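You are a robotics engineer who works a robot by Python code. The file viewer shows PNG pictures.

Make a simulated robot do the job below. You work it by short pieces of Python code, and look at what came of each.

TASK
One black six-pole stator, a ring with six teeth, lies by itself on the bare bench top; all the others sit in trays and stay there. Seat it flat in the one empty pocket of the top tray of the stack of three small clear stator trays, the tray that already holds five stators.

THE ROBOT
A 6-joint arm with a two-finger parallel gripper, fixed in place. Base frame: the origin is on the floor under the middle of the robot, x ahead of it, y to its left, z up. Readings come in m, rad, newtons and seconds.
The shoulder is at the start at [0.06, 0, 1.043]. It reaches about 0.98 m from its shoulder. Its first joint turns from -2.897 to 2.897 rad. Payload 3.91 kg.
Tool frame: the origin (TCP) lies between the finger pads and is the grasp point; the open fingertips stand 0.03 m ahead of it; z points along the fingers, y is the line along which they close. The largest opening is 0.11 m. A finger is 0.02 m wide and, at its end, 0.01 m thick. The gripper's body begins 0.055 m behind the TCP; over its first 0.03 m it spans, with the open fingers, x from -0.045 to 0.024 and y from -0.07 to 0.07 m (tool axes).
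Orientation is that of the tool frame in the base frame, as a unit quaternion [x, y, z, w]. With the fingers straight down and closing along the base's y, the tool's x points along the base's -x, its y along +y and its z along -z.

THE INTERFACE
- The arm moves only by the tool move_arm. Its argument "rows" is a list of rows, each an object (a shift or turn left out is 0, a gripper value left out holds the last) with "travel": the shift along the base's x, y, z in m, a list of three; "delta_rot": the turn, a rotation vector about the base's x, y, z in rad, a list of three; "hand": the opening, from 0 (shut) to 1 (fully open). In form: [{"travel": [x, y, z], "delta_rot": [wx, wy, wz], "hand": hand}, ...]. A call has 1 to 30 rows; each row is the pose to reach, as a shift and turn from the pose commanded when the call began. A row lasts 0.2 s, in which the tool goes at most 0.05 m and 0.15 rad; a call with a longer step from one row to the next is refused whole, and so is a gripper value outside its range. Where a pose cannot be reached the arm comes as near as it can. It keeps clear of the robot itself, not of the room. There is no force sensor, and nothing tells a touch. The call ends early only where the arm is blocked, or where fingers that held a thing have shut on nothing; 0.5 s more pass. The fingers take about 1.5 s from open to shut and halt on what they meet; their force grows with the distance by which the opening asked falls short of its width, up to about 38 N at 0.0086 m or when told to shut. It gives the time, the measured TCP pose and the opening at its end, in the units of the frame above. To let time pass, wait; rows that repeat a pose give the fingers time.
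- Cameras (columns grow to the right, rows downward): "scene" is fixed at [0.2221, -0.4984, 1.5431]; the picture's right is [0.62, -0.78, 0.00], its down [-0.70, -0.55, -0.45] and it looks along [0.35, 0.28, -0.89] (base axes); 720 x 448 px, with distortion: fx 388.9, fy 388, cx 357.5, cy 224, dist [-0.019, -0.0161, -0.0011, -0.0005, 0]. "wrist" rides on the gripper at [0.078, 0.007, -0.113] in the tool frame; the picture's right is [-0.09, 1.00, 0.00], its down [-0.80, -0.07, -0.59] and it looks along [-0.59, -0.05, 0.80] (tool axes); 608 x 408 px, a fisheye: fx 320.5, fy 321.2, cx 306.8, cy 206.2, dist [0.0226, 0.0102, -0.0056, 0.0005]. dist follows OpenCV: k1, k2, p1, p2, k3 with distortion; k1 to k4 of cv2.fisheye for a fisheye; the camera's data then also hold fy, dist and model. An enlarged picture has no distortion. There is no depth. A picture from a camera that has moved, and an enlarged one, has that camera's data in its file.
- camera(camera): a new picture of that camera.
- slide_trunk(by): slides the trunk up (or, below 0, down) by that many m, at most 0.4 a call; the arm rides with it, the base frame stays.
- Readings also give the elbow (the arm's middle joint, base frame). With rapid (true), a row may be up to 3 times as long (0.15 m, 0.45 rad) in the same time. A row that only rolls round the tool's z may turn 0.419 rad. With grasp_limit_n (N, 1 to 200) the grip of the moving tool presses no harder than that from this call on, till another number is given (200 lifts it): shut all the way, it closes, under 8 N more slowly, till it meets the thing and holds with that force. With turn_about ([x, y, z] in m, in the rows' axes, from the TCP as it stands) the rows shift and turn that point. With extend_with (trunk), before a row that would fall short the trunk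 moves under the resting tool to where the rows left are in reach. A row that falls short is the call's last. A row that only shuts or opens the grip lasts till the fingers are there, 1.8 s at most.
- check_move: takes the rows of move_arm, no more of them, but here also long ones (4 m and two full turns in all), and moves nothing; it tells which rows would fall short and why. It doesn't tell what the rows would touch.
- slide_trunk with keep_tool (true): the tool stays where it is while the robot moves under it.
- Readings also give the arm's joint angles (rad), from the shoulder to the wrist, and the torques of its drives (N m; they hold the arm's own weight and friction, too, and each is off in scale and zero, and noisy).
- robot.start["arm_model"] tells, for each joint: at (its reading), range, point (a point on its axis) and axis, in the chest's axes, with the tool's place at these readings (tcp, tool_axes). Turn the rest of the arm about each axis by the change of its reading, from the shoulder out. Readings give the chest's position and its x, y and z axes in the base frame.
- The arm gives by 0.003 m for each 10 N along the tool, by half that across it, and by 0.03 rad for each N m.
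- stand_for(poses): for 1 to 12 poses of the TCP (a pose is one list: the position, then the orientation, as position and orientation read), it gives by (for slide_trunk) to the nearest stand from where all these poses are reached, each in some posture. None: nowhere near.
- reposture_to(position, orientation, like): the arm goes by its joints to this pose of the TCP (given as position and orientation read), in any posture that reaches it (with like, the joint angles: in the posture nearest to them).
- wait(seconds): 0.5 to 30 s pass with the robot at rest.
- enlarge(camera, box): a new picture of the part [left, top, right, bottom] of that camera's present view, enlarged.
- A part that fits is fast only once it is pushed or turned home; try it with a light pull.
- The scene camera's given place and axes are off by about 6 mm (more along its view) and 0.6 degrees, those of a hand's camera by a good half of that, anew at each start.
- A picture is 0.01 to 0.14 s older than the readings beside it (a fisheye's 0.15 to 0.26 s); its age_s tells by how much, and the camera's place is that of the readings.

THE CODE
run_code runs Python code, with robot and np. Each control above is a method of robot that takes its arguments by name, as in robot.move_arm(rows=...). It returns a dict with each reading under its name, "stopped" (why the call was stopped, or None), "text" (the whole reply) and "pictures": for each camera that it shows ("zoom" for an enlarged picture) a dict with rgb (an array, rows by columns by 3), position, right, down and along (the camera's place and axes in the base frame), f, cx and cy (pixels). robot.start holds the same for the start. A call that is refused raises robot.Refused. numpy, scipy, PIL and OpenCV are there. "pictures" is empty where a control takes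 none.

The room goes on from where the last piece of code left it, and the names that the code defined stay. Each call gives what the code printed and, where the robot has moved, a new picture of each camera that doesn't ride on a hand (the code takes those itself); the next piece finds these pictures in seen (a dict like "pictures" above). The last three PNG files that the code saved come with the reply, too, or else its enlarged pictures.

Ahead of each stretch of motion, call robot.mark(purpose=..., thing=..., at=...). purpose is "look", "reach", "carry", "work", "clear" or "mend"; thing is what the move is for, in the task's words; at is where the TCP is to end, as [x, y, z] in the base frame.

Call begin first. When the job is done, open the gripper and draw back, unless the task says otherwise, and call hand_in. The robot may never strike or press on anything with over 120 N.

Request:
begin()

```text
The code runs in /workdir/runs/start0.
clock: 0.0
position: [0.4034, -0.0467, 1.1075]
orientation: [0.001, 1.0, 0.0, 0.0]
grip_width: 0.1102
joint angles: [0.134, -0.096, 0.0, 2.135, 0.0, 1.103, -0.134]
joint torques: [0.96, -7.15, 1.47, -8.08, -0.06, -0.01, -0.13]
elbow: [0.0589, -0.0029, 1.4486]
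trunk travel left (down, up): [-0.468, 0.142]
chest position: [-0.0, 0.0006, 1.0429]
chest axes: [[1.0, -0.0004, 0.0], [0.0004, 1.0, 0.0], [0.0, 0.0, 1.0]]
at 0 s; pictures: scene
```

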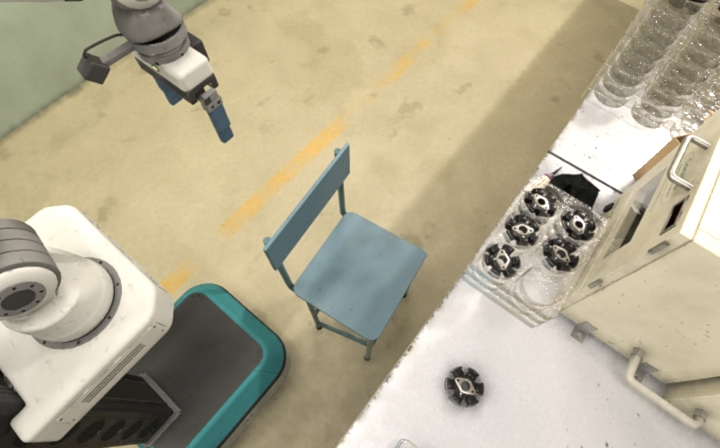

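```python
from PIL import Image
import cv2, json
print({k:v for k,v in robot.start.items() if k not in('pictures',)})
s=robot.camera(camera='scene'); ps=s['pictures']['scene']
print({k:v for k,v in ps.items() if k!='rgb'})
w=robot.camera(camera='wrist'); pw=w['pictures']['wrist']
print({k:v for k,v in pw.items() if k!='rgb'})
Image.fromarray(pw['rgb']).save('w0.png')
z=robot.enlarge(camera='scene',box=[450,160,630,340]); z1=z['pictures']['zoom']; Image.fromarray(z1['rgb']).save('z1.png')
print({k:v for k,v in z1.items() if k!='rgb'}, z1['rgb'].shape)
z=robot.enlarge(camera='scene',box=[425,346,505,426]); z2=z['pictures']['zoom']; Image.fromarray(z2['rgb']).save('z2.png')
print({k:v for k,v in z2.items() if k!='rgb'}, z2['rgb'].shape)
```

```text
{'stopped': None, 'text': 'clock: 0.0\nposition: [0.4034, -0.0467, 1.1075]\norientation: [0.001, 1.0, 0.0, 0.0]\ngrip_width: 0.1102\njoint angles: [0.134, -0.096, 0.0, 2.135, 0.0, 1.103, -0.134]\njoint torques: [0.96, -7.15, 1.47, -8.08, -0.06, -0.01, -0.13]\nelbow: [0.0589, -0.0029, 1.4486]\ntrunk travel left (down, up): [-0.468, 0.142]\nchest position: [-0.0, 0.0006, 1.0429]\nchest axes: [[1.0, -0.0004, 0.0], [0.0004, 1.0, 0.0], [0.0, 0.0, 1.0]]', 'clock': 0.0, 'position': [0.4034, -0.0467, 1.1075], 'orientation': [0.001, 1.0, 0.0, 0.0], 'grip_width': 0.1102, 'joint angles': [0.134, -0.096, 0.0, 2.135, 0.0, 1.103, -0.134], 'joint torques': [0.96, -7.15, 1.47, -8.08, -0.06, -0.01, -0.13], 'elbow': [0.0589, -0.0029, 1.4486], 'trunk travel left (down, up)': [-0.468, 0.142], 'chest position': [-0.0, 0.0006, 1.0429], 'chest axes': [[1.0, -0.0004, 0.0], [0.0004, 1.0, 0.0], [0.0, 0.0, 1.0]], 'arm_model': {'at': [0.13509, -0.09652, 0.0, 2.13436, 0.0, 1.10375, -0.13474], 'range': [[-2.86234, 2.86234], [-1.46608, 2.05949], [0.0, 0.0], [0.03491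, 2.56563], [-2.86234, 2.86234], [-2.00713, 2.00713], [-3.00197, 3.00197]], 'point': [[0.06, 0.0, -0.1598], [0.06, 0.0, 0.0002], [0.0485, 0.0015, 0.1196], [0.0591, 0.0001, 0.4019], [0.1807, -0.0164, 0.3824], [0.4033, -0.0467, 0.2691], [0.4033, -0.0467, 0.1991]], 'axis': [[0.0, 0.0, -1.0], [0.1347, 0.9909, 0.0], [0.0, 0.0, 0.0], [0.1347, 0.9909, 0.0], [0.8847, -0.1203, -0.4503], [0.1347, 0.9909, 0.0], [0.0, 0.0, -1.0]], 'slides': [False, False, False, False, False, False, False], 'tcp': [0.4033, -0.0467, 0.0641], 'tool_axes': [[-1.0, 0.0003, 0.0], [0.0003, 1.0, 0.0], [0.0, 0.0, -1.0]]}}
{'position': array([ 0.2221, -0.4984,  1.5431]), 'right': array([ 0.6202, -0.7845,  0.    ]), 'down': array([-0.7002, -0.5535, -0.4509]), 'along': array([ 0.3538,  0.2797, -0.8926]), 'f': 388.9, 'cx': 357.5, 'cy': 224.0, 'fy': 388.0, 'dist': array([-0.019 , -0.0161, -0.0011, -0.0005,  0.    ]), 'model': 'radial', 'age_s': 0.082}
{'position': array([ 0.3241, -0.0375,  1.2195]), 'right': array([ 0.0878,  0.9962, -0.0014]), 'down': array([ 0.8002, -0.0697,  0.5956]), 'along': array([ 0.5932, -0.0534, -0.8033]), 'f': 320.5, 'cx': 306.8, 'cy': 206.2, 'fy': 321.2, 'dist': array([ 0.0226,  0.0102, -0.0056,  0.0005]), 'model': 'fisheye', 'age_s': 0.198}
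{'position': array([ 0.2221, -0.4984,  1.5431]), 'right': array([ 0.6202, -0.7845,  0.    ]), 'down': array([-0.7002, -0.5535, -0.4509]), 'along': array([ 0.3538,  0.2797, -0.8926]), 'f': 953.0, 'cx': -94.1, 'cy': 158.9, 'age_s': 0.082} (450, 720, 3)
{'position': array([ 0.2221, -0.4984,  1.5431]), 'right': array([ 0.6202, -0.7845,  0.    ]), 'down': array([-0.7002, -0.5535, -0.4509]), 'along': array([ 0.3538,  0.2797, -0.8926]), 'f': 2123.6, 'cx': -233.1, 'cy': -670.6, 'age_s': 0.082} (450, 720, 3)
at 0 s; pictures: w0.png, z1.png, z2.png
```

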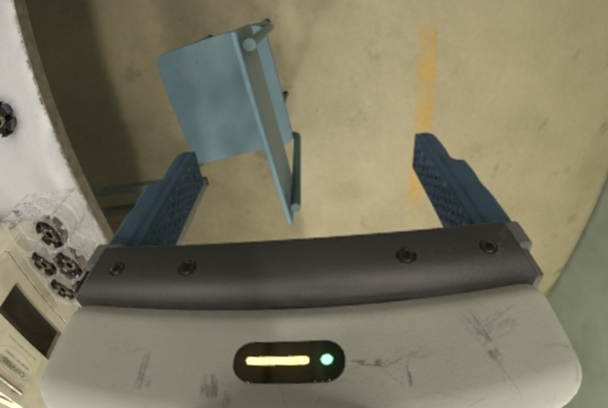

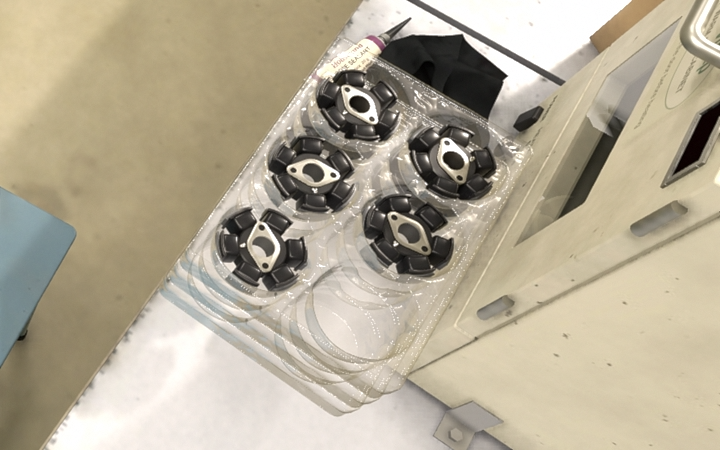

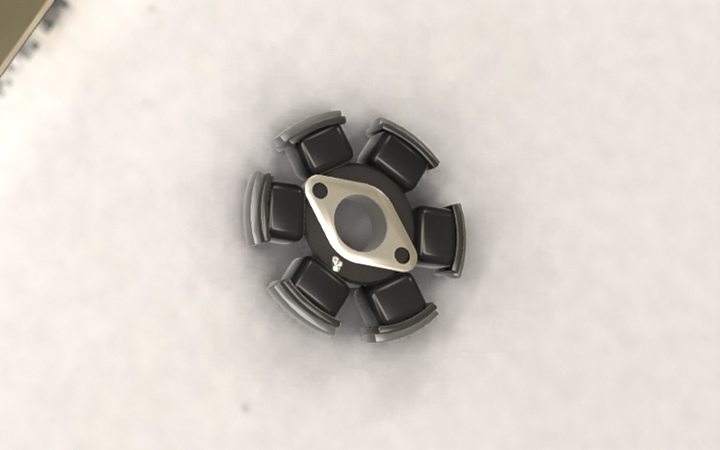

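```python
def ray(p,u,v):
    f=p['f']; fy=p.get('fy',f)
    K=np.array([[f,0,p['cx']],[0,fy,p['cy']],[0,0,1.]])
    pt=np.array([[[u,v]]],float)
    if p.get('model')=='fisheye': x,y=cv2.fisheye.undistortPoints(pt,K,np.array(p['dist']))[0,0]
    elif p.get('model')=='radial': x,y=cv2.undistortPoints(pt,K,np.array(p['dist']))[0,0]
    else: x,y=(u-p['cx'])/f,(v-p['cy'])/fy
    d=np.array(p['along'])+x*np.array(p['right'])+y*np.array(p['down'])
    return np.array(p['position']),d/np.linalg.norm(d)
def onz(p,u,v,z):
    o,d=ray(p,u,v); return o+d*(z-o[2])/d[2]
def proj(p,X):
    X=np.atleast_2d(np.array(X,float))-np.array(p['position'])
    M=np.array([p['right'],p['down'],p['along']]).T
    c=np.linalg.solve(M,X.T).T
    f=p['f']; fy=p.get('fy',f)
    K=np.array([[f,0,p['cx']],[0,fy,p['cy']],[0,0,1.]])
    if p.get('model')=='fisheye': return cv2.fisheye.projectPoints(c[None],np.zeros(3),np.zeros(3),K,np.array(p['dist']))[0].reshape(-1,2)
    d=np.array(p['dist']) if p.get('model')=='radial' else np.zeros(5)
    return cv2.projectPoints(c,np.zeros(3),np.zeros(3),K,d)[0].reshape(-1,2)
def tri(*rays):
    A=np.zeros((3,3));b=np.zeros(3)
    for o,d in rays:
        P=np.eye(3)-np.outer(d,d);A+=P;b+=P@o
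    X=np.linalg.solve(A,b)
    return X,[float(np.linalg.norm(np.cross(X-o,d))) for o,d in rays]
def zoom(cam,box,name):
    p=robot.enlarge(camera=cam,box=box)['pictures']['zoom']; Image.fromarray(p['rgb']).save(name); return p
np.set_printoptions(precision=4,suppress=True)
wz1=zoom('wrist',[0,190,130,320],'wz1.png')
wz2=zoom('wrist',[0,85,70,155],'wz2.png')
sz3=zoom('scene',[490,230,600,335],'sz3.png')
for p in (wz1,wz2,sz3): print({k:v for k,v in p.items() if k!='rgb'},p['rgb'].shape)
print(tri(ray(ps,464,386),ray(pw,2,119)))
print(tri(ray(ps,502,260),ray(pw,50,231)))
```

```text
{'position': array([ 0.3241, -0.0375,  1.2195]), 'right': array([ 0.0878,  0.9962, -0.0014]), 'down': array([ 0.8002, -0.0697,  0.5956]), 'along': array([ 0.5932, -0.0534, -0.8033]), 'f': 732.8, 'cx': 1055.1, 'cy': 134.7, 'age_s': 0.198} (608, 608, 3)
{'position': array([ 0.3241, -0.0375,  1.2195]), 'right': array([ 0.0878,  0.9962, -0.0014]), 'down': array([ 0.8002, -0.0697,  0.5956]), 'along': array([ 0.5932, -0.0534, -0.8033]), 'f': 1102.8, 'cx': 1601.6, 'cy': 726.6, 'age_s': 0.198} (608, 608, 3)
{'position': array([ 0.2221, -0.4984,  1.5431]), 'right': array([ 0.6202, -0.7845,  0.    ]), 'down': array([-0.7002, -0.5535, -0.4509]), 'along': array([ 0.3538,  0.2797, -0.8926]), 'f': 1635.5, 'cx': -437.0, 'cy': -25.5, 'age_s': 0.082} (450, 720, 3)
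(array([ 0.385 , -0.6164,  0.7919]), [0.00297911207419473, 0.0029791120741947076])
(array([ 0.6009, -0.5452,  0.8641]), [0.0010789064904001304, 0.0010789064903999623])
at 0 s; pictures: wz1.png, wz2.png, sz3.png
```

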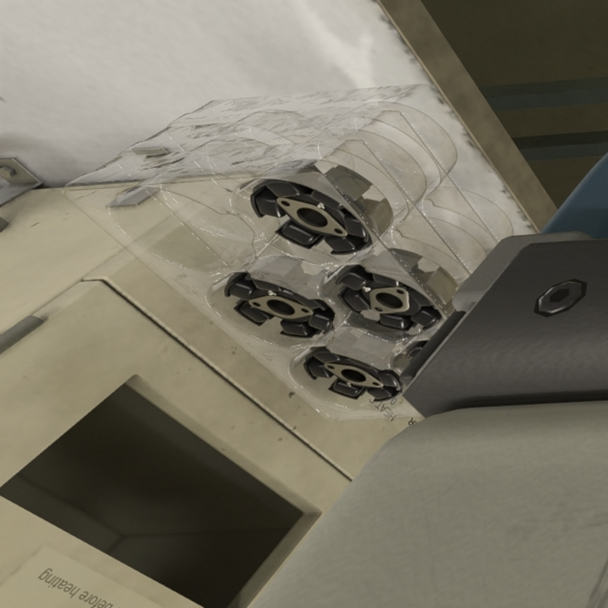

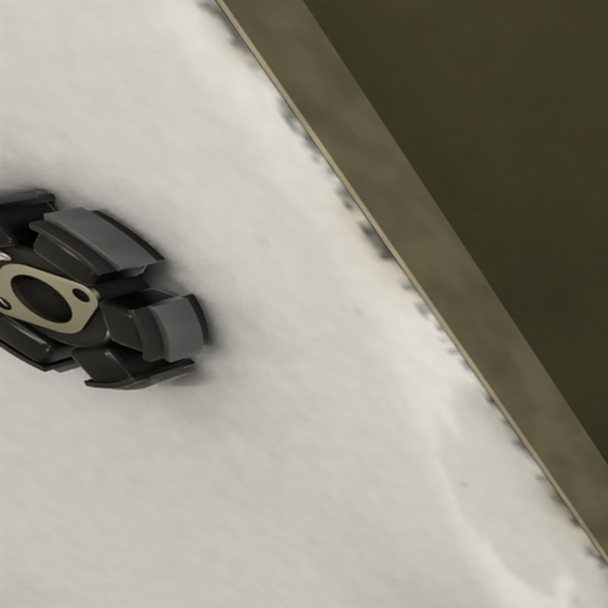

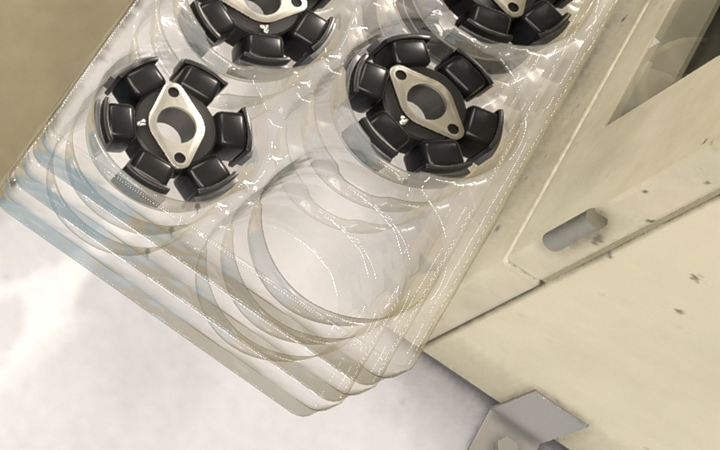

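```python
L=tri(ray(z2,360,222),ray(wz2,41,298));print('L',L)
for n,a,b in [('A',(263,246),(311,216)),('B',(313,173),(389,300)),('D',(409,233),(280,305)),('E',(453,159),(353,376))]:
    print(n,tri(ray(z1,*a),ray(wz1,*b)))
for n,a in [('A',(263,246)),('B',(313,173)),('C',(360,104)),('D',(409,233)),('E',(453,159))]:
    print(n,onz(z1,*a,0.86))
zz=L[0][2]
for a in [(320,190),(402,255),(262,207),(465,241),(313,122),(412,139),(305,306),(405,328)]:
    P=onz(z2,*a,zz-0.003); d=P-onz(z2,360,222,zz); print(a,P,np.hypot(*d[:2]),np.degrees(np.arctan2(d[1],d[0])))
sz4=zoom('scene',[500,60,720,448],'sz4.png')
wz3=zoom('wrist',[0,230,170,408],'wz3.png')
Image.fromarray(ps['rgb']).resize((1440,896),Image.LANCZOS).save('s0.png')
```

```text
L (array([ 0.3847, -0.6164,  0.8023]), [0.0032039244804814397, 0.0032039244804813274])
A (array([ 0.6016, -0.5448,  0.8705]), [0.0029674381744591036, 0.002967438174459091])
B (array([ 0.6819, -0.5453,  0.8701]), [0.003844579756004658, 0.0038445797560048792])
D (array([ 0.6809, -0.6268,  0.8701]), [0.0034337268273025405, 0.003433726827302629])
E (array([ 0.7612, -0.6262,  0.8717]), [0.004249705843408173, 0.004249705843408107])
A [ 0.6041 -0.5458  0.86  ]
B [ 0.6842 -0.5467  0.86  ]
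C [ 0.7657 -0.5474  0.86  ]
D [ 0.6836 -0.6291  0.86  ]
E [ 0.7653 -0.629   0.86  ]
(320, 190) [ 0.3823 -0.6014  0.7993] 0.014791413187574456 86.61432913073733
(402, 255) [ 0.382  -0.6324  0.7993] 0.016195680094550195 -88.01081502075952
(262, 207) [ 0.3662 -0.5894  0.7993] 0.030835025654036466 119.5420168046921
(465, 241) [ 0.3982 -0.6462  0.7993] 0.03435649949122684 -60.80178396012123
(313, 122) [ 0.3987 -0.5886  0.7993] 0.03259689584022675 57.86358468010591
(412, 139) [ 0.4144 -0.6169  0.7993] 0.03303435976011437 -1.2861299600939204
(305, 306) [ 0.3499 -0.6158  0.7993] 0.031540432979270644 179.31885572598387
(405, 328) [ 0.3641 -0.644   0.7993] 0.03279651373153725 -121.83230293559593
at 0 s; pictures: sz4.png, wz3.png, s0.png
```

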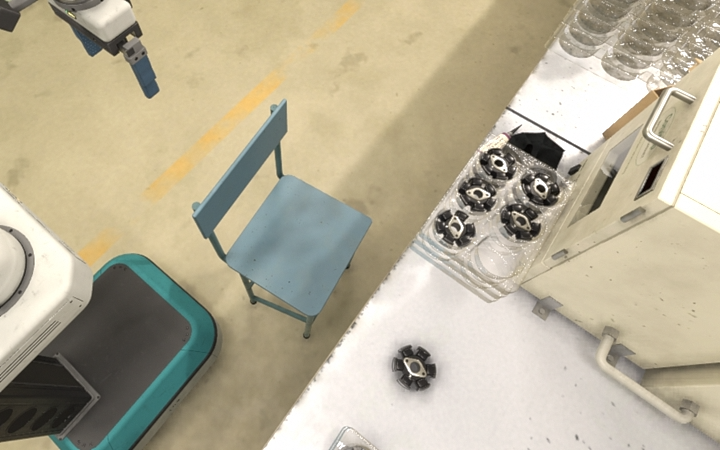

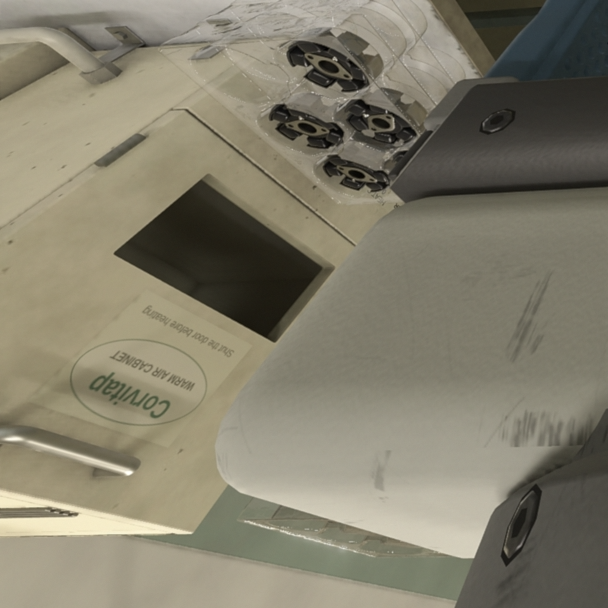

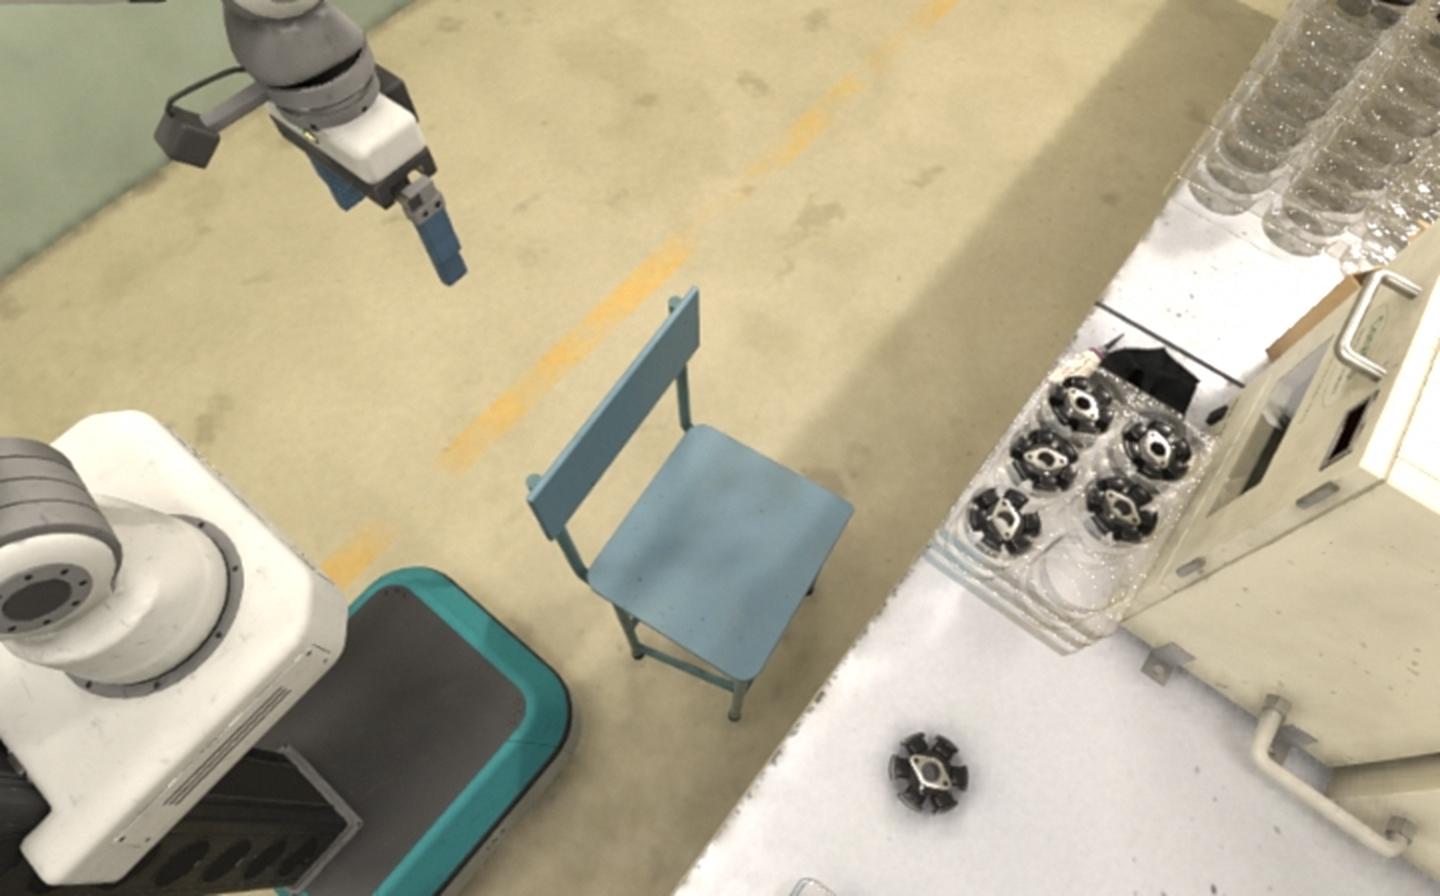

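```python
sz5=zoom('scene',[560,120,720,340],'sz5.png')
sz6=zoom('scene',[60,0,260,150],'sz6.png')
print('door corner',tri(ray(z1,467,338),ray(wz1,90,280)))
print('window corner',tri(ray(z1,515,246),ray(wz3,206,175)))
print('hinge low',tri(ray(z1,496,307),ray(wz3,120,150)))
print('handle near base',tri(ray(ps,691,186),ray(wz3,10,433)))
print('handle far base',tri(ray(ps,709,146),ray(wz3,135,466)))
```

```text
door corner (array([ 0.6186, -0.6881,  0.8948]), [0.005979795437953497, 0.005979795437953075])
window corner (array([ 0.6797, -0.6779,  0.9268]), [0.0038609178134481467, 0.00386091781344811])
hinge low (array([ 0.6165, -0.6794,  0.9462]), [0.0037836344121344894, 0.0037836344121343767])
handle near base (array([ 0.7301, -0.681 ,  1.1072]), [0.0066511715808545025, 0.006651171580854443])
handle far base (array([ 0.828 , -0.6833,  1.1041]), [0.009279355729576833, 0.0092793557295768])
at 0 s; pictures: sz5.png, sz6.png
```

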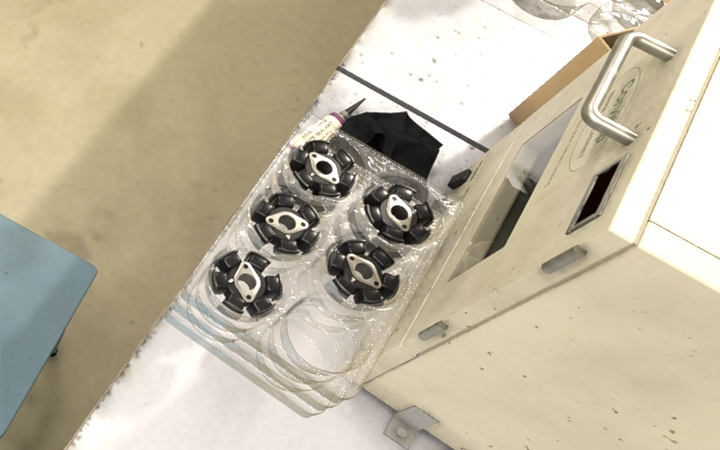

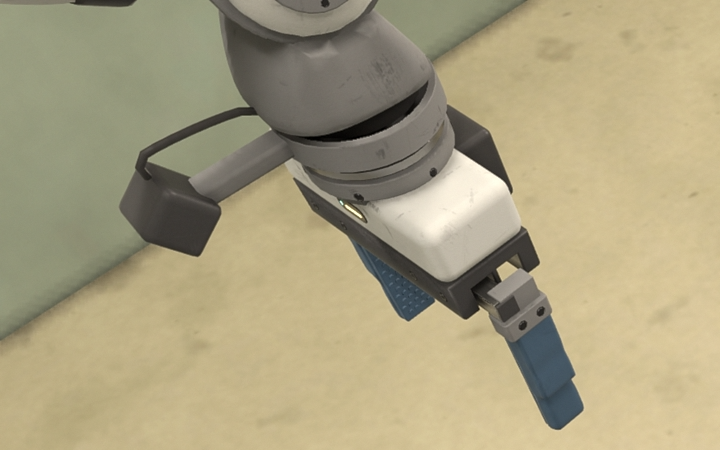

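```python
def enh(p,name,clip=3.0,sc=2):
    lab=cv2.cvtColor(p['rgb'],cv2.COLOR_RGB2LAB)
    lab[...,0]=cv2.createCLAHE(clipLimit=clip,tileGridSize=(4,4)).apply(lab[...,0])
    im=cv2.cvtColor(lab,cv2.COLOR_LAB2RGB)
    im=cv2.resize(im,None,fx=sc,fy=sc,interpolation=cv2.INTER_CUBIC)
    Image.fromarray(im).save(name); return im
sz7=zoom('scene',[470,245,600,328],'a.png'); enh(sz7,'a.png')
sz8=zoom('scene',[490,180,620,262],'b.png'); enh(sz8,'b.png')
wz4=zoom('wrist',[0,195,85,280],'c.png'); enh(wz4,'c.png')
```

```text
at 0 s; pictures: a.png, b.png, c.png
```

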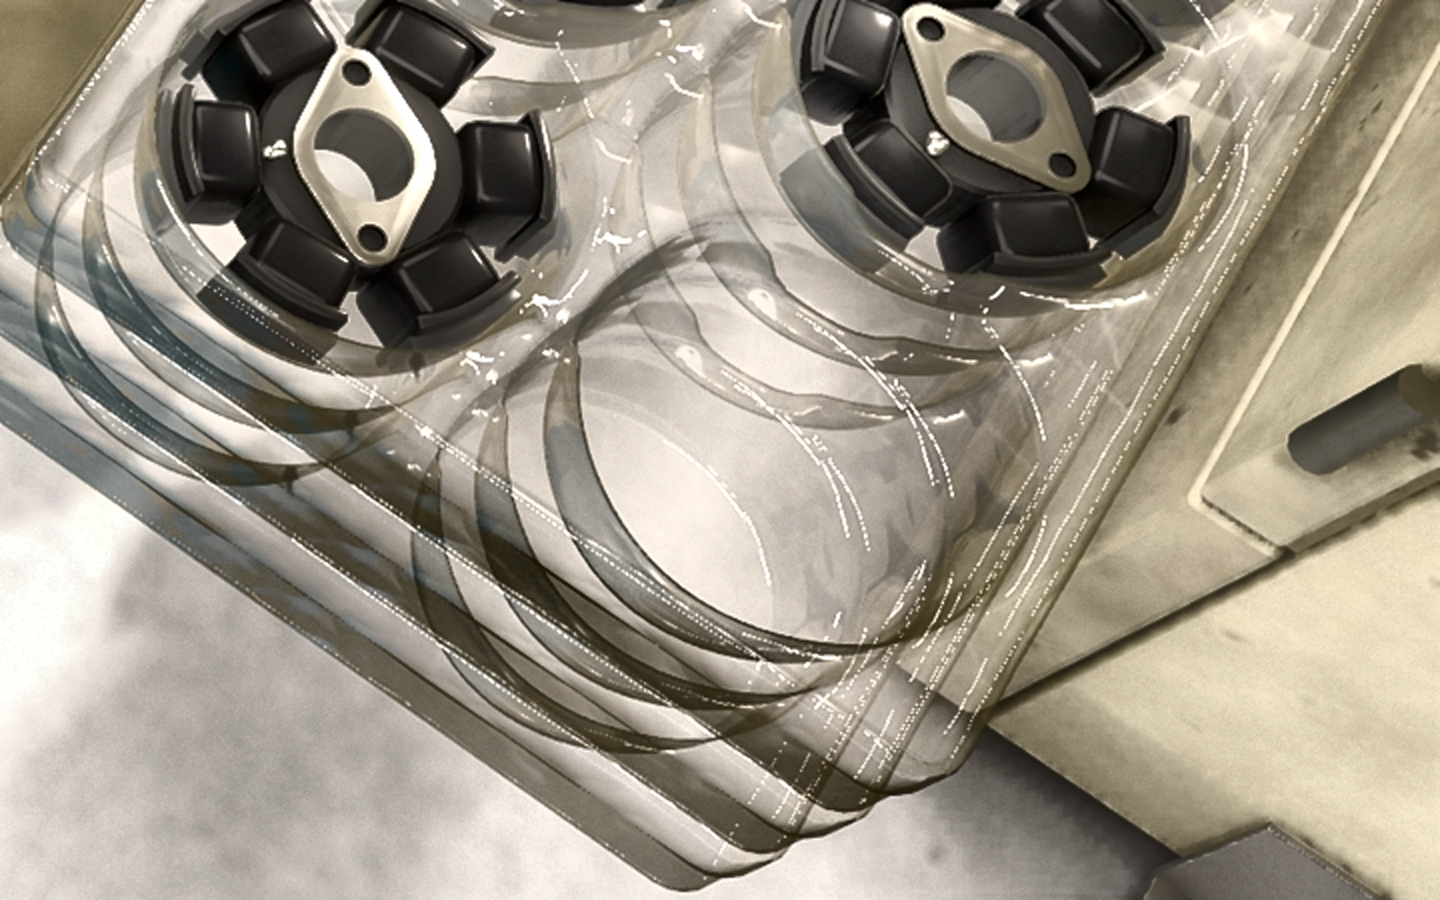

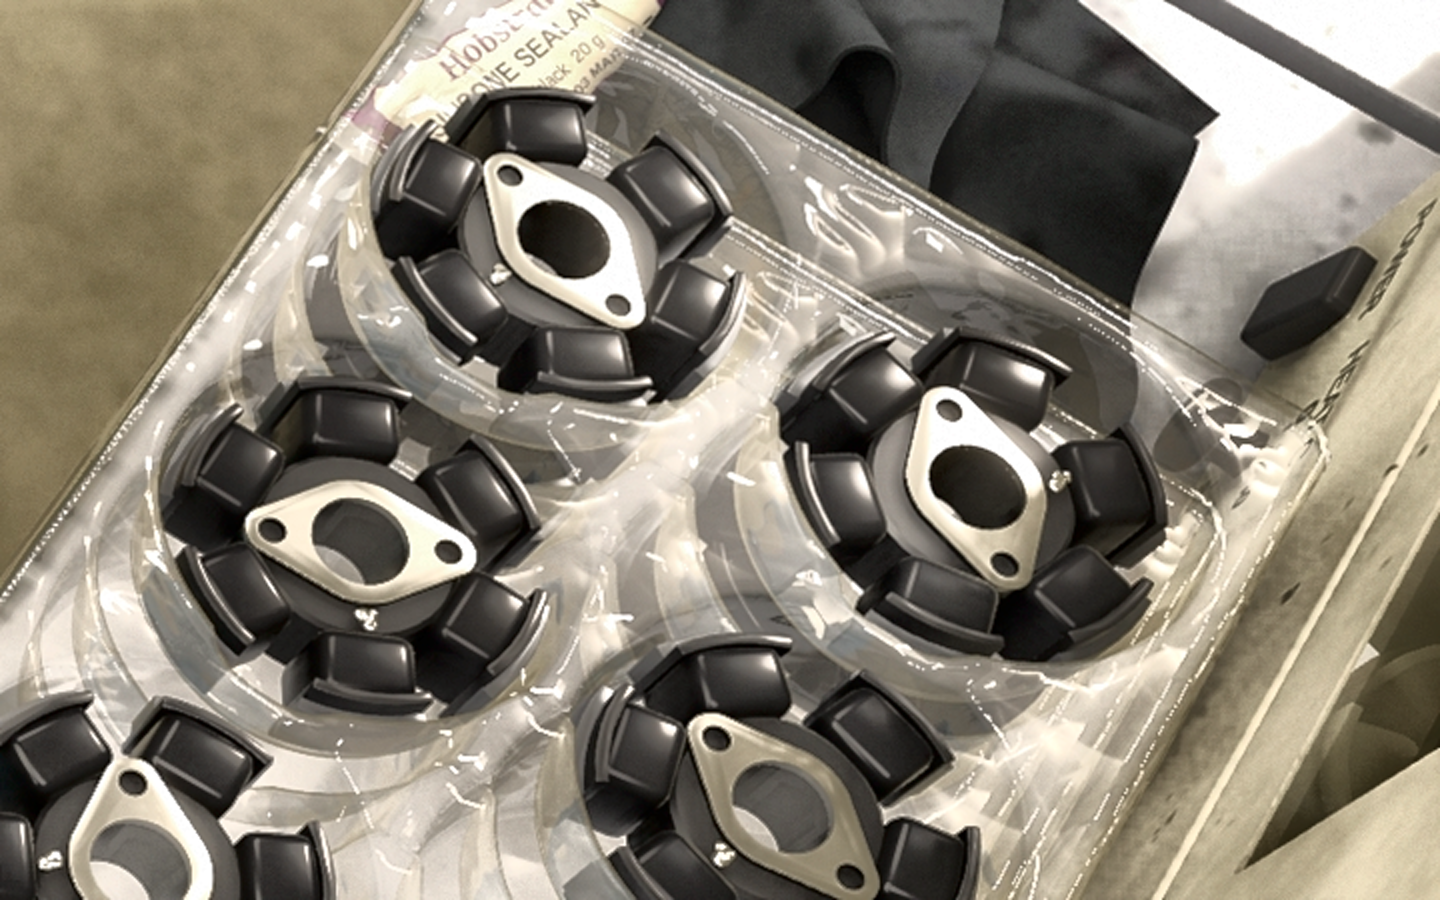

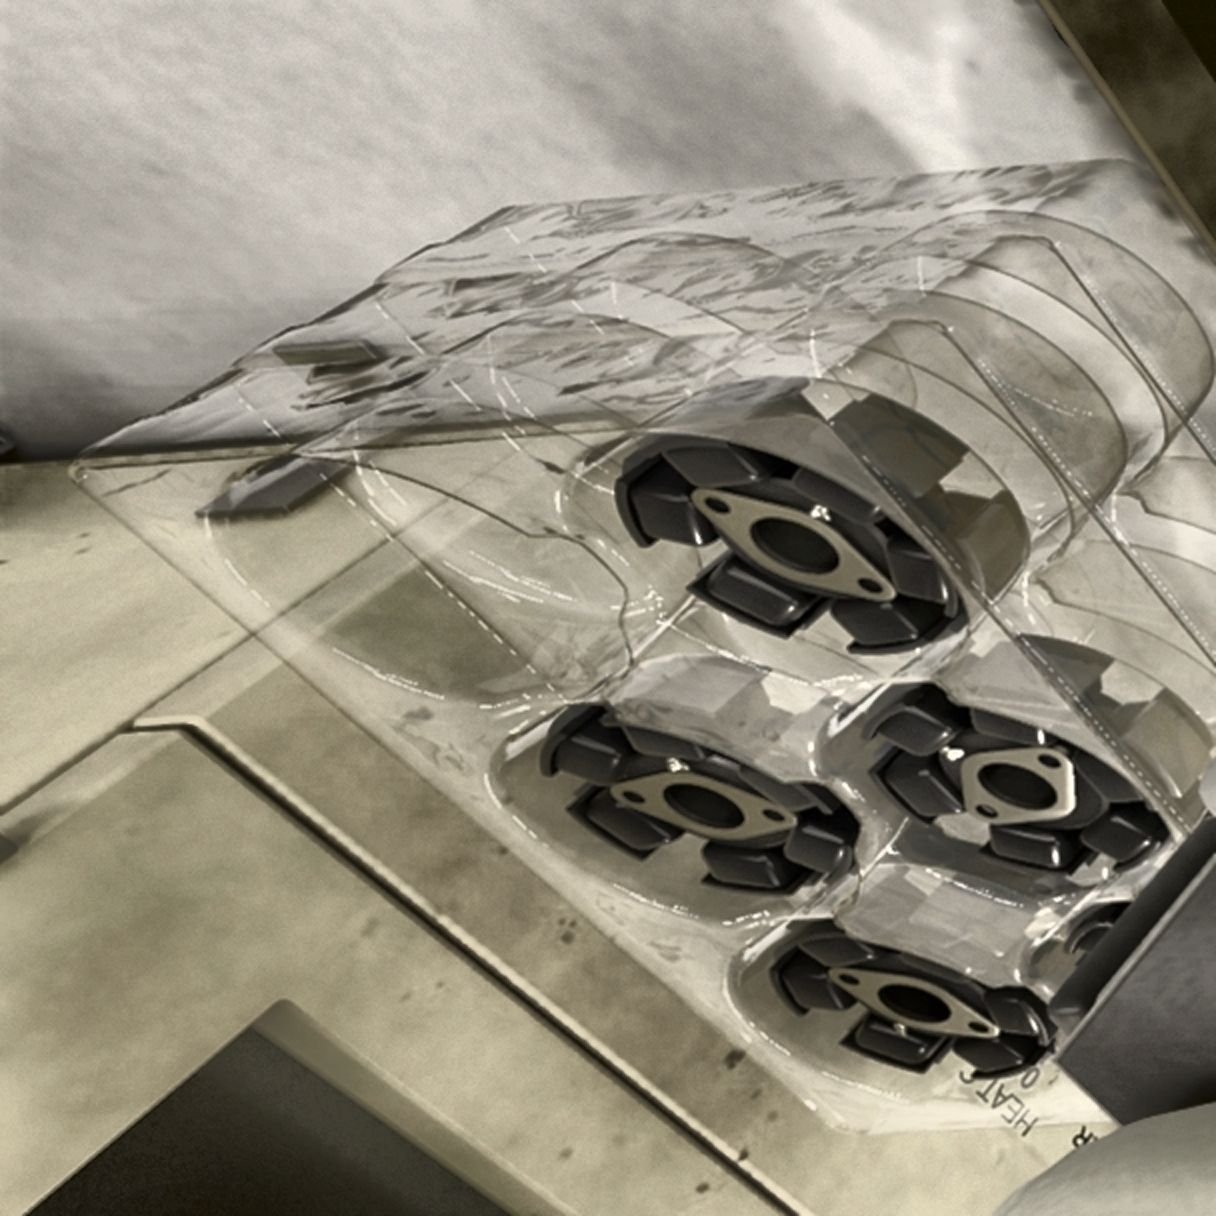

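```python
from scipy.spatial.transform import Rotation as Rot
print('top corner',tri(ray(sz7,930/2,778/2),ray(wz4,73/2,468/2)))
print('bottom corner',tri(ray(sz7,685/2,888/2),ray(wz4,505/2,208/2)))
print('far top corner',tri(ray(sz8,1322/2,432/2),ray(wz4,835/2,1130/2)))
print('A',tri(ray(sz7,364/2,158/2),ray(wz4,795/2,545/2)))
print('A h1',tri(ray(sz7,355/2,73/2),ray(wz4,872/2,586/2)))
print('A h2',tri(ray(sz7,374/2,238/2),ray(wz4,717/2,504/2)))
R0=Rot.from_quat([0,1,0,0])
def ori(yaw,tilt):
    # yaw: azimuth (deg) of the closing axis (tool y); tilt: lean about it, hand body toward the camera side
    return Rot.from_euler('z',yaw-90,degrees=True)*Rot.from_euler('y',-tilt,degrees=True)*R0
print(ori(0,20).as_matrix())
for yaw in (0,20,41,60):
  for tilt in (0,10,15,18,21,25,30):
    R=ori(yaw,tilt); zt=R.as_matrix()[:,2]
    poses=[list(np.array([0.601,-0.626,z])-0.025*zt)+list(R.as_quat()) for z in (0.875,0.92)]
    r=robot.stand_for(poses=poses); print(yaw,tilt,r['text'][:100].replace('\n',' '))
```

```text
top corner (array([ 0.5596, -0.6684,  0.879 ]), [0.004670760743442743, 0.004670760743442981])
bottom corner (array([ 0.5605, -0.6671,  0.7818]), [0.0033009898900349536, 0.003300989890035078])
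far top corner (array([ 0.8012, -0.6687,  0.8814]), [0.004359469479714985, 0.004359469479715197])
A (array([ 0.6024, -0.5455,  0.8695]), [0.003802337945445698, 0.0038023379454458586])
A h1 (array([ 0.6156, -0.5363,  0.8698]), [0.003829289889133527, 0.0038292898891334574])
A h2 (array([ 0.5897, -0.5541,  0.8697]), [0.003389570016016385, 0.003389570016016638])
[[-0.      1.      0.    ]
 [ 0.9397  0.     -0.342 ]
 [-0.342   0.     -0.9397]]
0 0 by: None
0 10 by: None
0 15 by: None
0 18 by: None
0 21 by: None
0 25 by: None
0 30 by: None
20 0 by: None
20 10 by: None
20 15 by: None
20 18 by: None
20 21 by: None
20 25 by: None
20 30 by: 0.0
41 0 by: None
41 10 by: None
41 15 by: None
41 18 by: None
41 21 by: None
41 25 by: 0.1
41 30 by: 0.0
60 0 by: None
60 10 by: None
60 15 by: None
60 18 by: None
60 21 by: None
60 25 by: None
60 30 by: 0.0
at 0 s; pictures: scene
```

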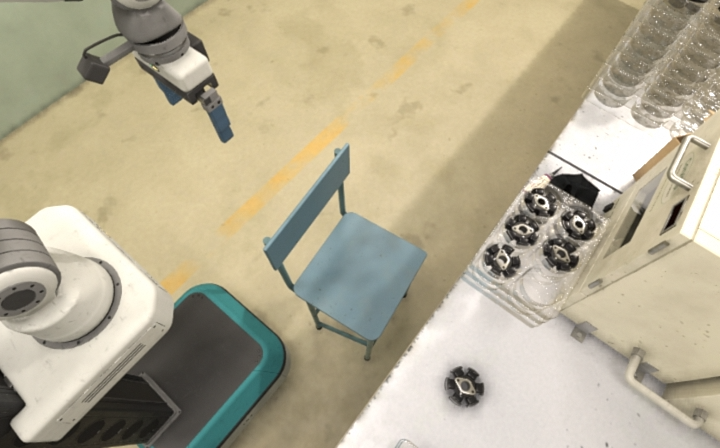

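```python
f1=zoom('wrist',[395,120,495,220],'a.png'); enh(f1,'a.png',sc=1.5)
f2=zoom('wrist',[125,140,225,240],'b.png'); enh(f2,'b.png',sc=1.5)
f3=zoom('scene',[160,80,260,150],'c.png'); enh(f3,'c.png',sc=1.5)
cmdP=np.array(robot.start['position']); cmdR=Rot.from_quat(robot.start['orientation'])
def row(P,R,hand=None):
    r={'travel':[float(x) for x in np.array(P)-cmdP],'delta_rot':[float(x) for x in (R*cmdR.inv()).as_rotvec()]}
    if hand is not None: r['hand']=float(hand)
    return r
def tcp_for(tip,R): return np.array(tip)-0.03*R.as_matrix()[:,2]
for tilt in (20,22,24,26,30):
    Ra=ori(0,tilt);Rb=ori(41,tilt)
    rows=[row(tcp_for([0.385,-0.60,0.87],Ra),Ra),row(tcp_for([0.385,-0.616,0.79],Ra),Ra),row(tcp_for([0.40,-0.61,0.92],Ra),Ra),row(tcp_for([0.601,-0.626,0.915],Rb),Rb),row(tcp_for([0.601,-0.626,0.868],Rb),Rb)]
    print(tilt,robot.check_move(rows=rows)['text'])
```

```text
20 every row is in reach
22 every row is in reach
24 every row is in reach
26 every row is in reach
30 every row is in reach
at 0 s; pictures: scene, a.png, b.png, c.png
```

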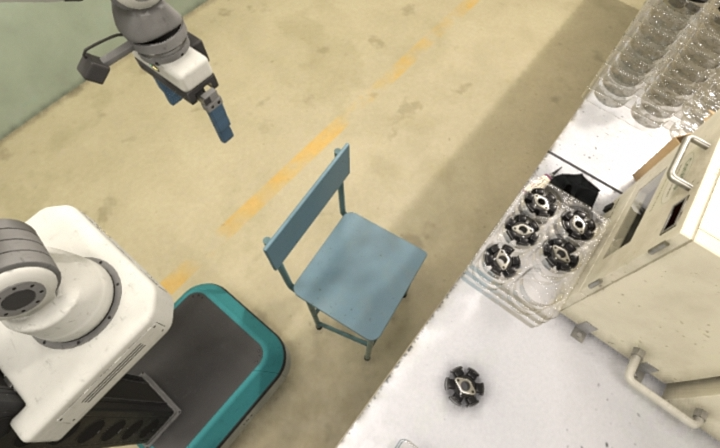

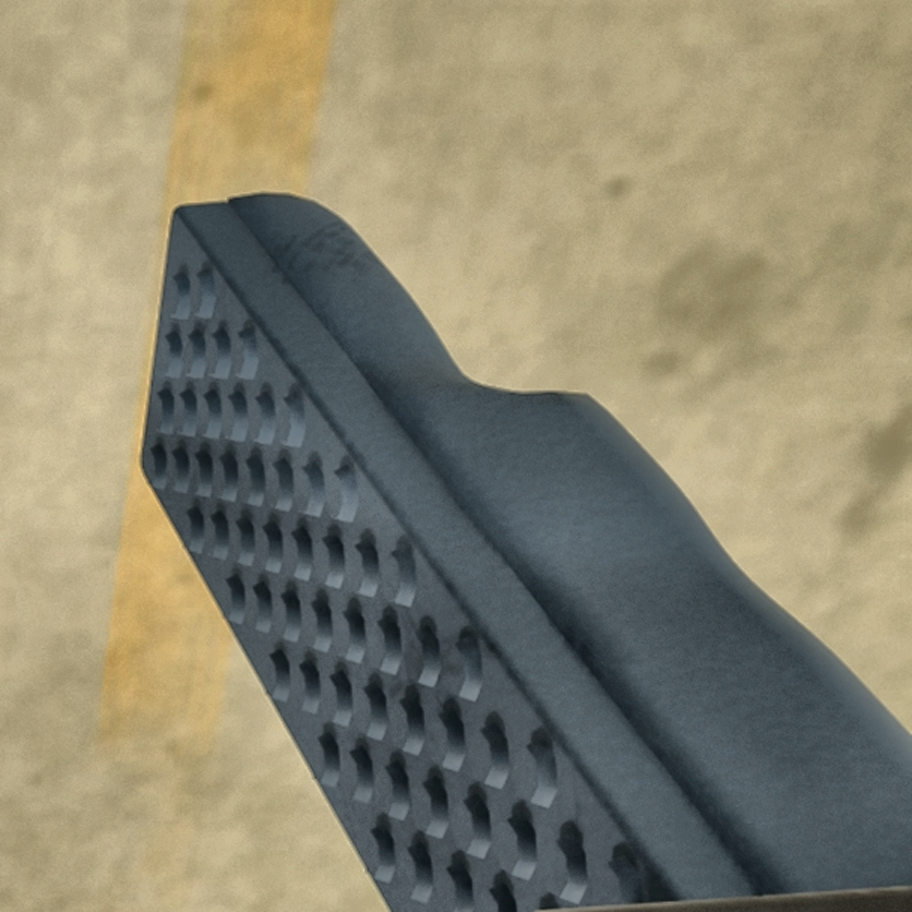

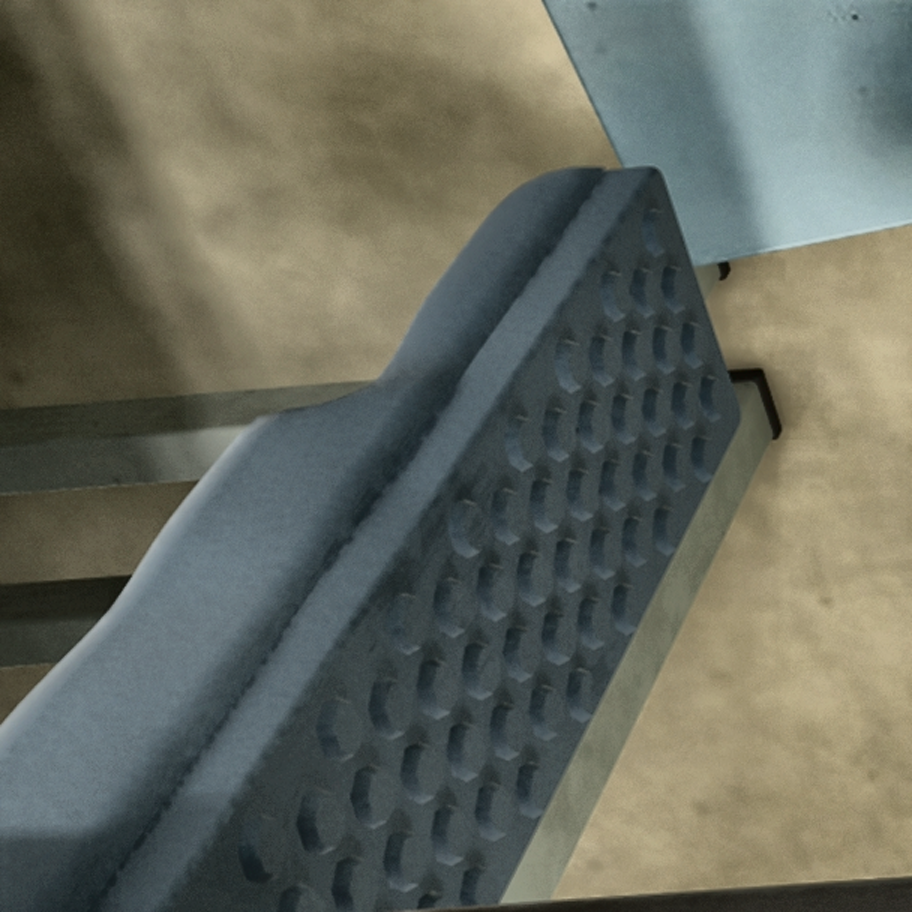

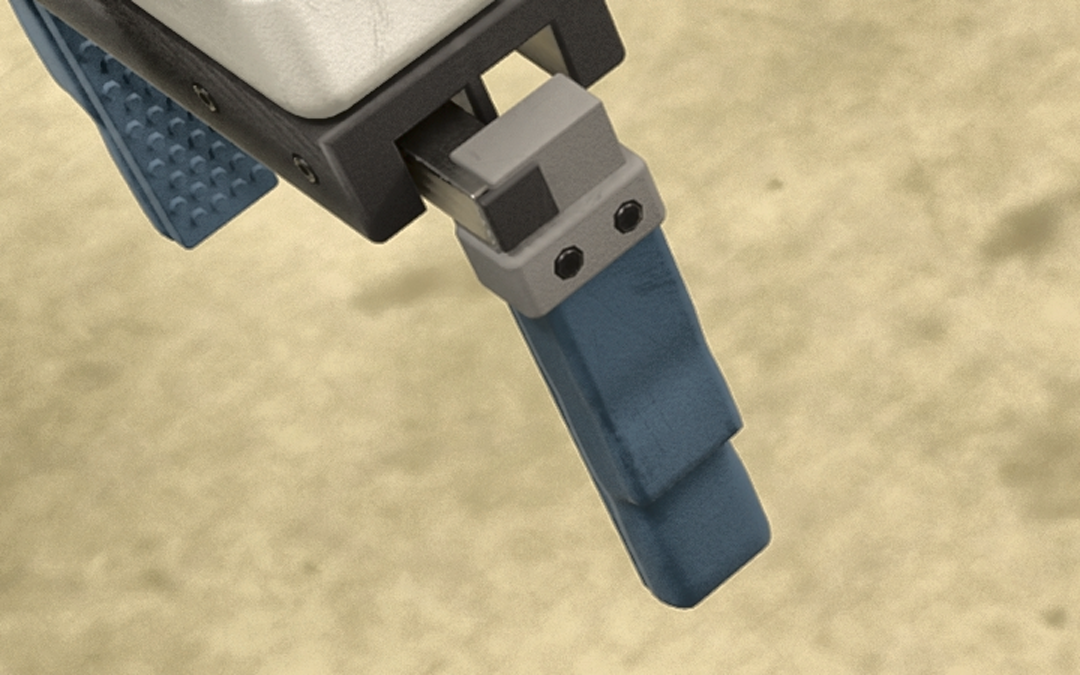

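```python
for yaw in (0,15,30,41):
  for tilt in (8,12,15,18,22,26,30):
    Ra=ori(0,tilt);Rb=ori(yaw,tilt)
    rows=[row(tcp_for([0.385,-0.60,0.87],Ra),Ra),row(tcp_for([0.40,-0.61,0.92],Ra),Ra),row(tcp_for([0.601,-0.626,0.915],Rb),Rb),row(tcp_for([0.601,-0.626,0.868],Rb),Rb)]
    print(yaw,tilt,robot.check_move(rows=rows)['text'][:150].replace('\n',' '))
def totool(X,r): return Rot.from_quat(r['orientation']).inv().apply(np.array(X)-np.array(r['position']))
def tool_hit(p,u,v,r,axis,val):
    o,d=ray(p,u,v); o2=totool(o,r); d2=Rot.from_quat(r['orientation']).inv().apply(d)
    return o2+d2*(val-o2[axis])/d2[axis]
for p,uv,y in [(f1,(175,205),0.0555),(f1,(141,468),0.0555),(f2,(657,166),-0.0555),(f2,(743,417),-0.0555)]:
    print(tool_hit(p,uv[0]/1.5,uv[1]/1.5,w,1,y), tool_hit(p,uv[0]/1.5,uv[1]/1.5,w,2,0.03))
for uv in [(175,205),(230,200),(340,220),(465,378),(590,395)]:
    print(tool_hit(f1,uv[0]/1.5,uv[1]/1.5,w,0,0.01))
```

```text
0 8 would fall short: row 3, 4 (row 3: the arm is stretched; short by 0.051 m and 0.0 rad; no clear posture reaches the last pose from here; it does with 
0 12 would fall short: row 3, 4 (row 3: the arm is stretched; short by 0.032 m and 0.0 rad; no clear posture reaches the last pose from here; it does with 
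0 15 would fall short: row 3, 4 (row 3: the arm is stretched; short by 0.02 m and 0.0 rad; no clear posture reaches the last pose from here; it does with t
0 18 would fall short: row 3 (row 3: the arm is stretched; short by 0.008 m and 0.0 rad; the last pose is in reach with the trunk moved by 0.05 m; with ext
0 22 every row is in reach
0 26 every row is in reach
0 30 every row is in reach
15 8 would fall short: row 3, 4 (row 3: the arm is stretched; short by 0.046 m and 0.052 rad; no clear posture reaches the last pose from here; it does wit
15 12 would fall short: row 3, 4 (row 3: the arm is stretched; short by 0.025 m and 0.035 rad; no clear posture reaches the last pose from here; it does wit
15 15 would fall short: row 3 (row 3: the arm is stretched; short by 0.008 m and 0.017 rad; another posture of the arm reaches the last pose; with extend_wi
15 18 every row is in reach
15 22 every row is in reach
15 26 every row is in reach
15 30 every row is in reach
30 8 would fall short: row 3, 4 (row 3: the arm is stretched; short by 0.043 m and 0.105 rad; no clear posture reaches the last pose from here; it does wit
30 12 would fall short: row 3, 4 (row 3: the arm is stretched; short by 0.018 m and 0.052 rad; no clear posture reaches the last pose from here; it does wit
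30 15 every row is in reach
30 18 every row is in reach
30 22 every row is in reach
30 26 every row is in reach
30 30 every row is in reach
41 8 would fall short: row 3, 4 (row 3: the arm is stretched; short by 0.041 m and 0.14 rad; no clear posture reaches the last pose from here; it does with
41 12 would fall short: row 3, 4 (row 3: the arm is stretched; short by 0.017 m and 0.052 rad; no clear posture reaches the last pose from here; it does wit
41 15 every row is in reach
41 18 every row is in reach
41 22 every row is in reach
41 26 every row is in reach
41 30 every row is in reach
Traceback (most recent call last):
  File "code8", line 12, in <module>
    print(tool_hit(p,uv[0]/1.5,uv[1]/1.5,w,1,y), tool_hit(p,uv[0]/1.5,uv[1]/1.5,w,2,0.03))
          ~~~~~~~~^^^^^^^^^^^^^^^^^^^^^^^^^^^^^
  File "code8", line 9, in tool_hit
    o,d=ray(p,u,v); o2=totool(o,r); d2=Rot.from_quat(r['orientation']).inv().apply(d)
                       ~~~~~~^^^^^
  File "code8", line 7, in totool
    def totool(X,r): return Rot.from_quat(r['orientation']).inv().apply(np.array(X)-np.array(r['position']))
                                          ~^^^^^^^^^^^^^^^
KeyError: 'orientation'
at 0 s; pictures: scene
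```

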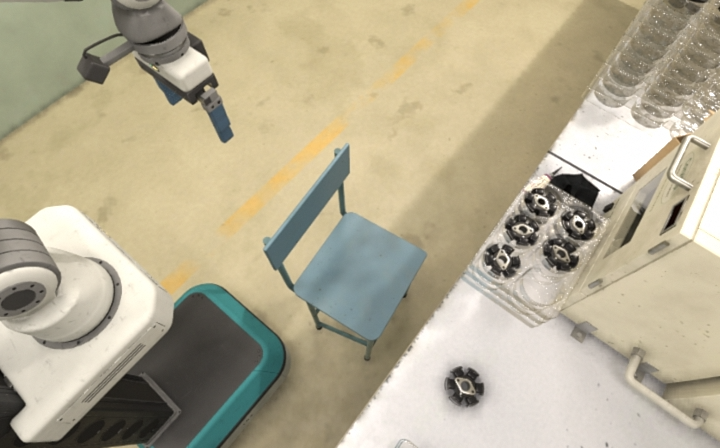

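```python
r0=robot.start
for p,uv,y in [(f1,(175,205),0.0555),(f1,(141,468),0.0555),(f2,(657,166),-0.0555),(f2,(743,417),-0.0555)]:
    print(tool_hit(p,uv[0]/1.5,uv[1]/1.5,r0,1,y), tool_hit(p,uv[0]/1.5,uv[1]/1.5,r0,2,0.03))
for uv in [(175,205),(230,200),(340,220),(465,378),(590,395)]:
    print(tool_hit(f1,uv[0]/1.5,uv[1]/1.5,r0,0,0.01))
print(totool(pw['position'],r0))
enh(wz2,'a.png',sc=2); enh(z2,'b.png',sc=2)
print('chair top',tri(ray(ps,337,150),ray(pw,297,137)),tri(ray(ps,267,241),ray(pw,250,44)))
```

```text
[0.0165 0.0555 0.0252] [0.0143 0.0571 0.03  ]
[-0.0022  0.0555  0.0249] [-0.0052  0.0572  0.03  ]
[ 0.0126 -0.0555  0.0328] [ 0.0138 -0.0543  0.03  ]
[-0.0074 -0.0555  0.0331] [-0.0055 -0.0541  0.03  ]
[0.01   0.0603 0.0394]
[0.01   0.0641 0.0395]
[0.01   0.07   0.0349]
[0.01   0.0696 0.0121]
[0.01   0.0755 0.009 ]
[ 0.0793  0.009  -0.112 ]
chair top (array([ 0.5967, -0.0845,  0.7557]), [0.061443790246108805, 0.06144379024610878]) (array([ 0.3767, -0.1221,  0.7592]), [0.0011335965901476555, 0.0011335965901477219])
at 0 s; pictures: a.png, b.png
```

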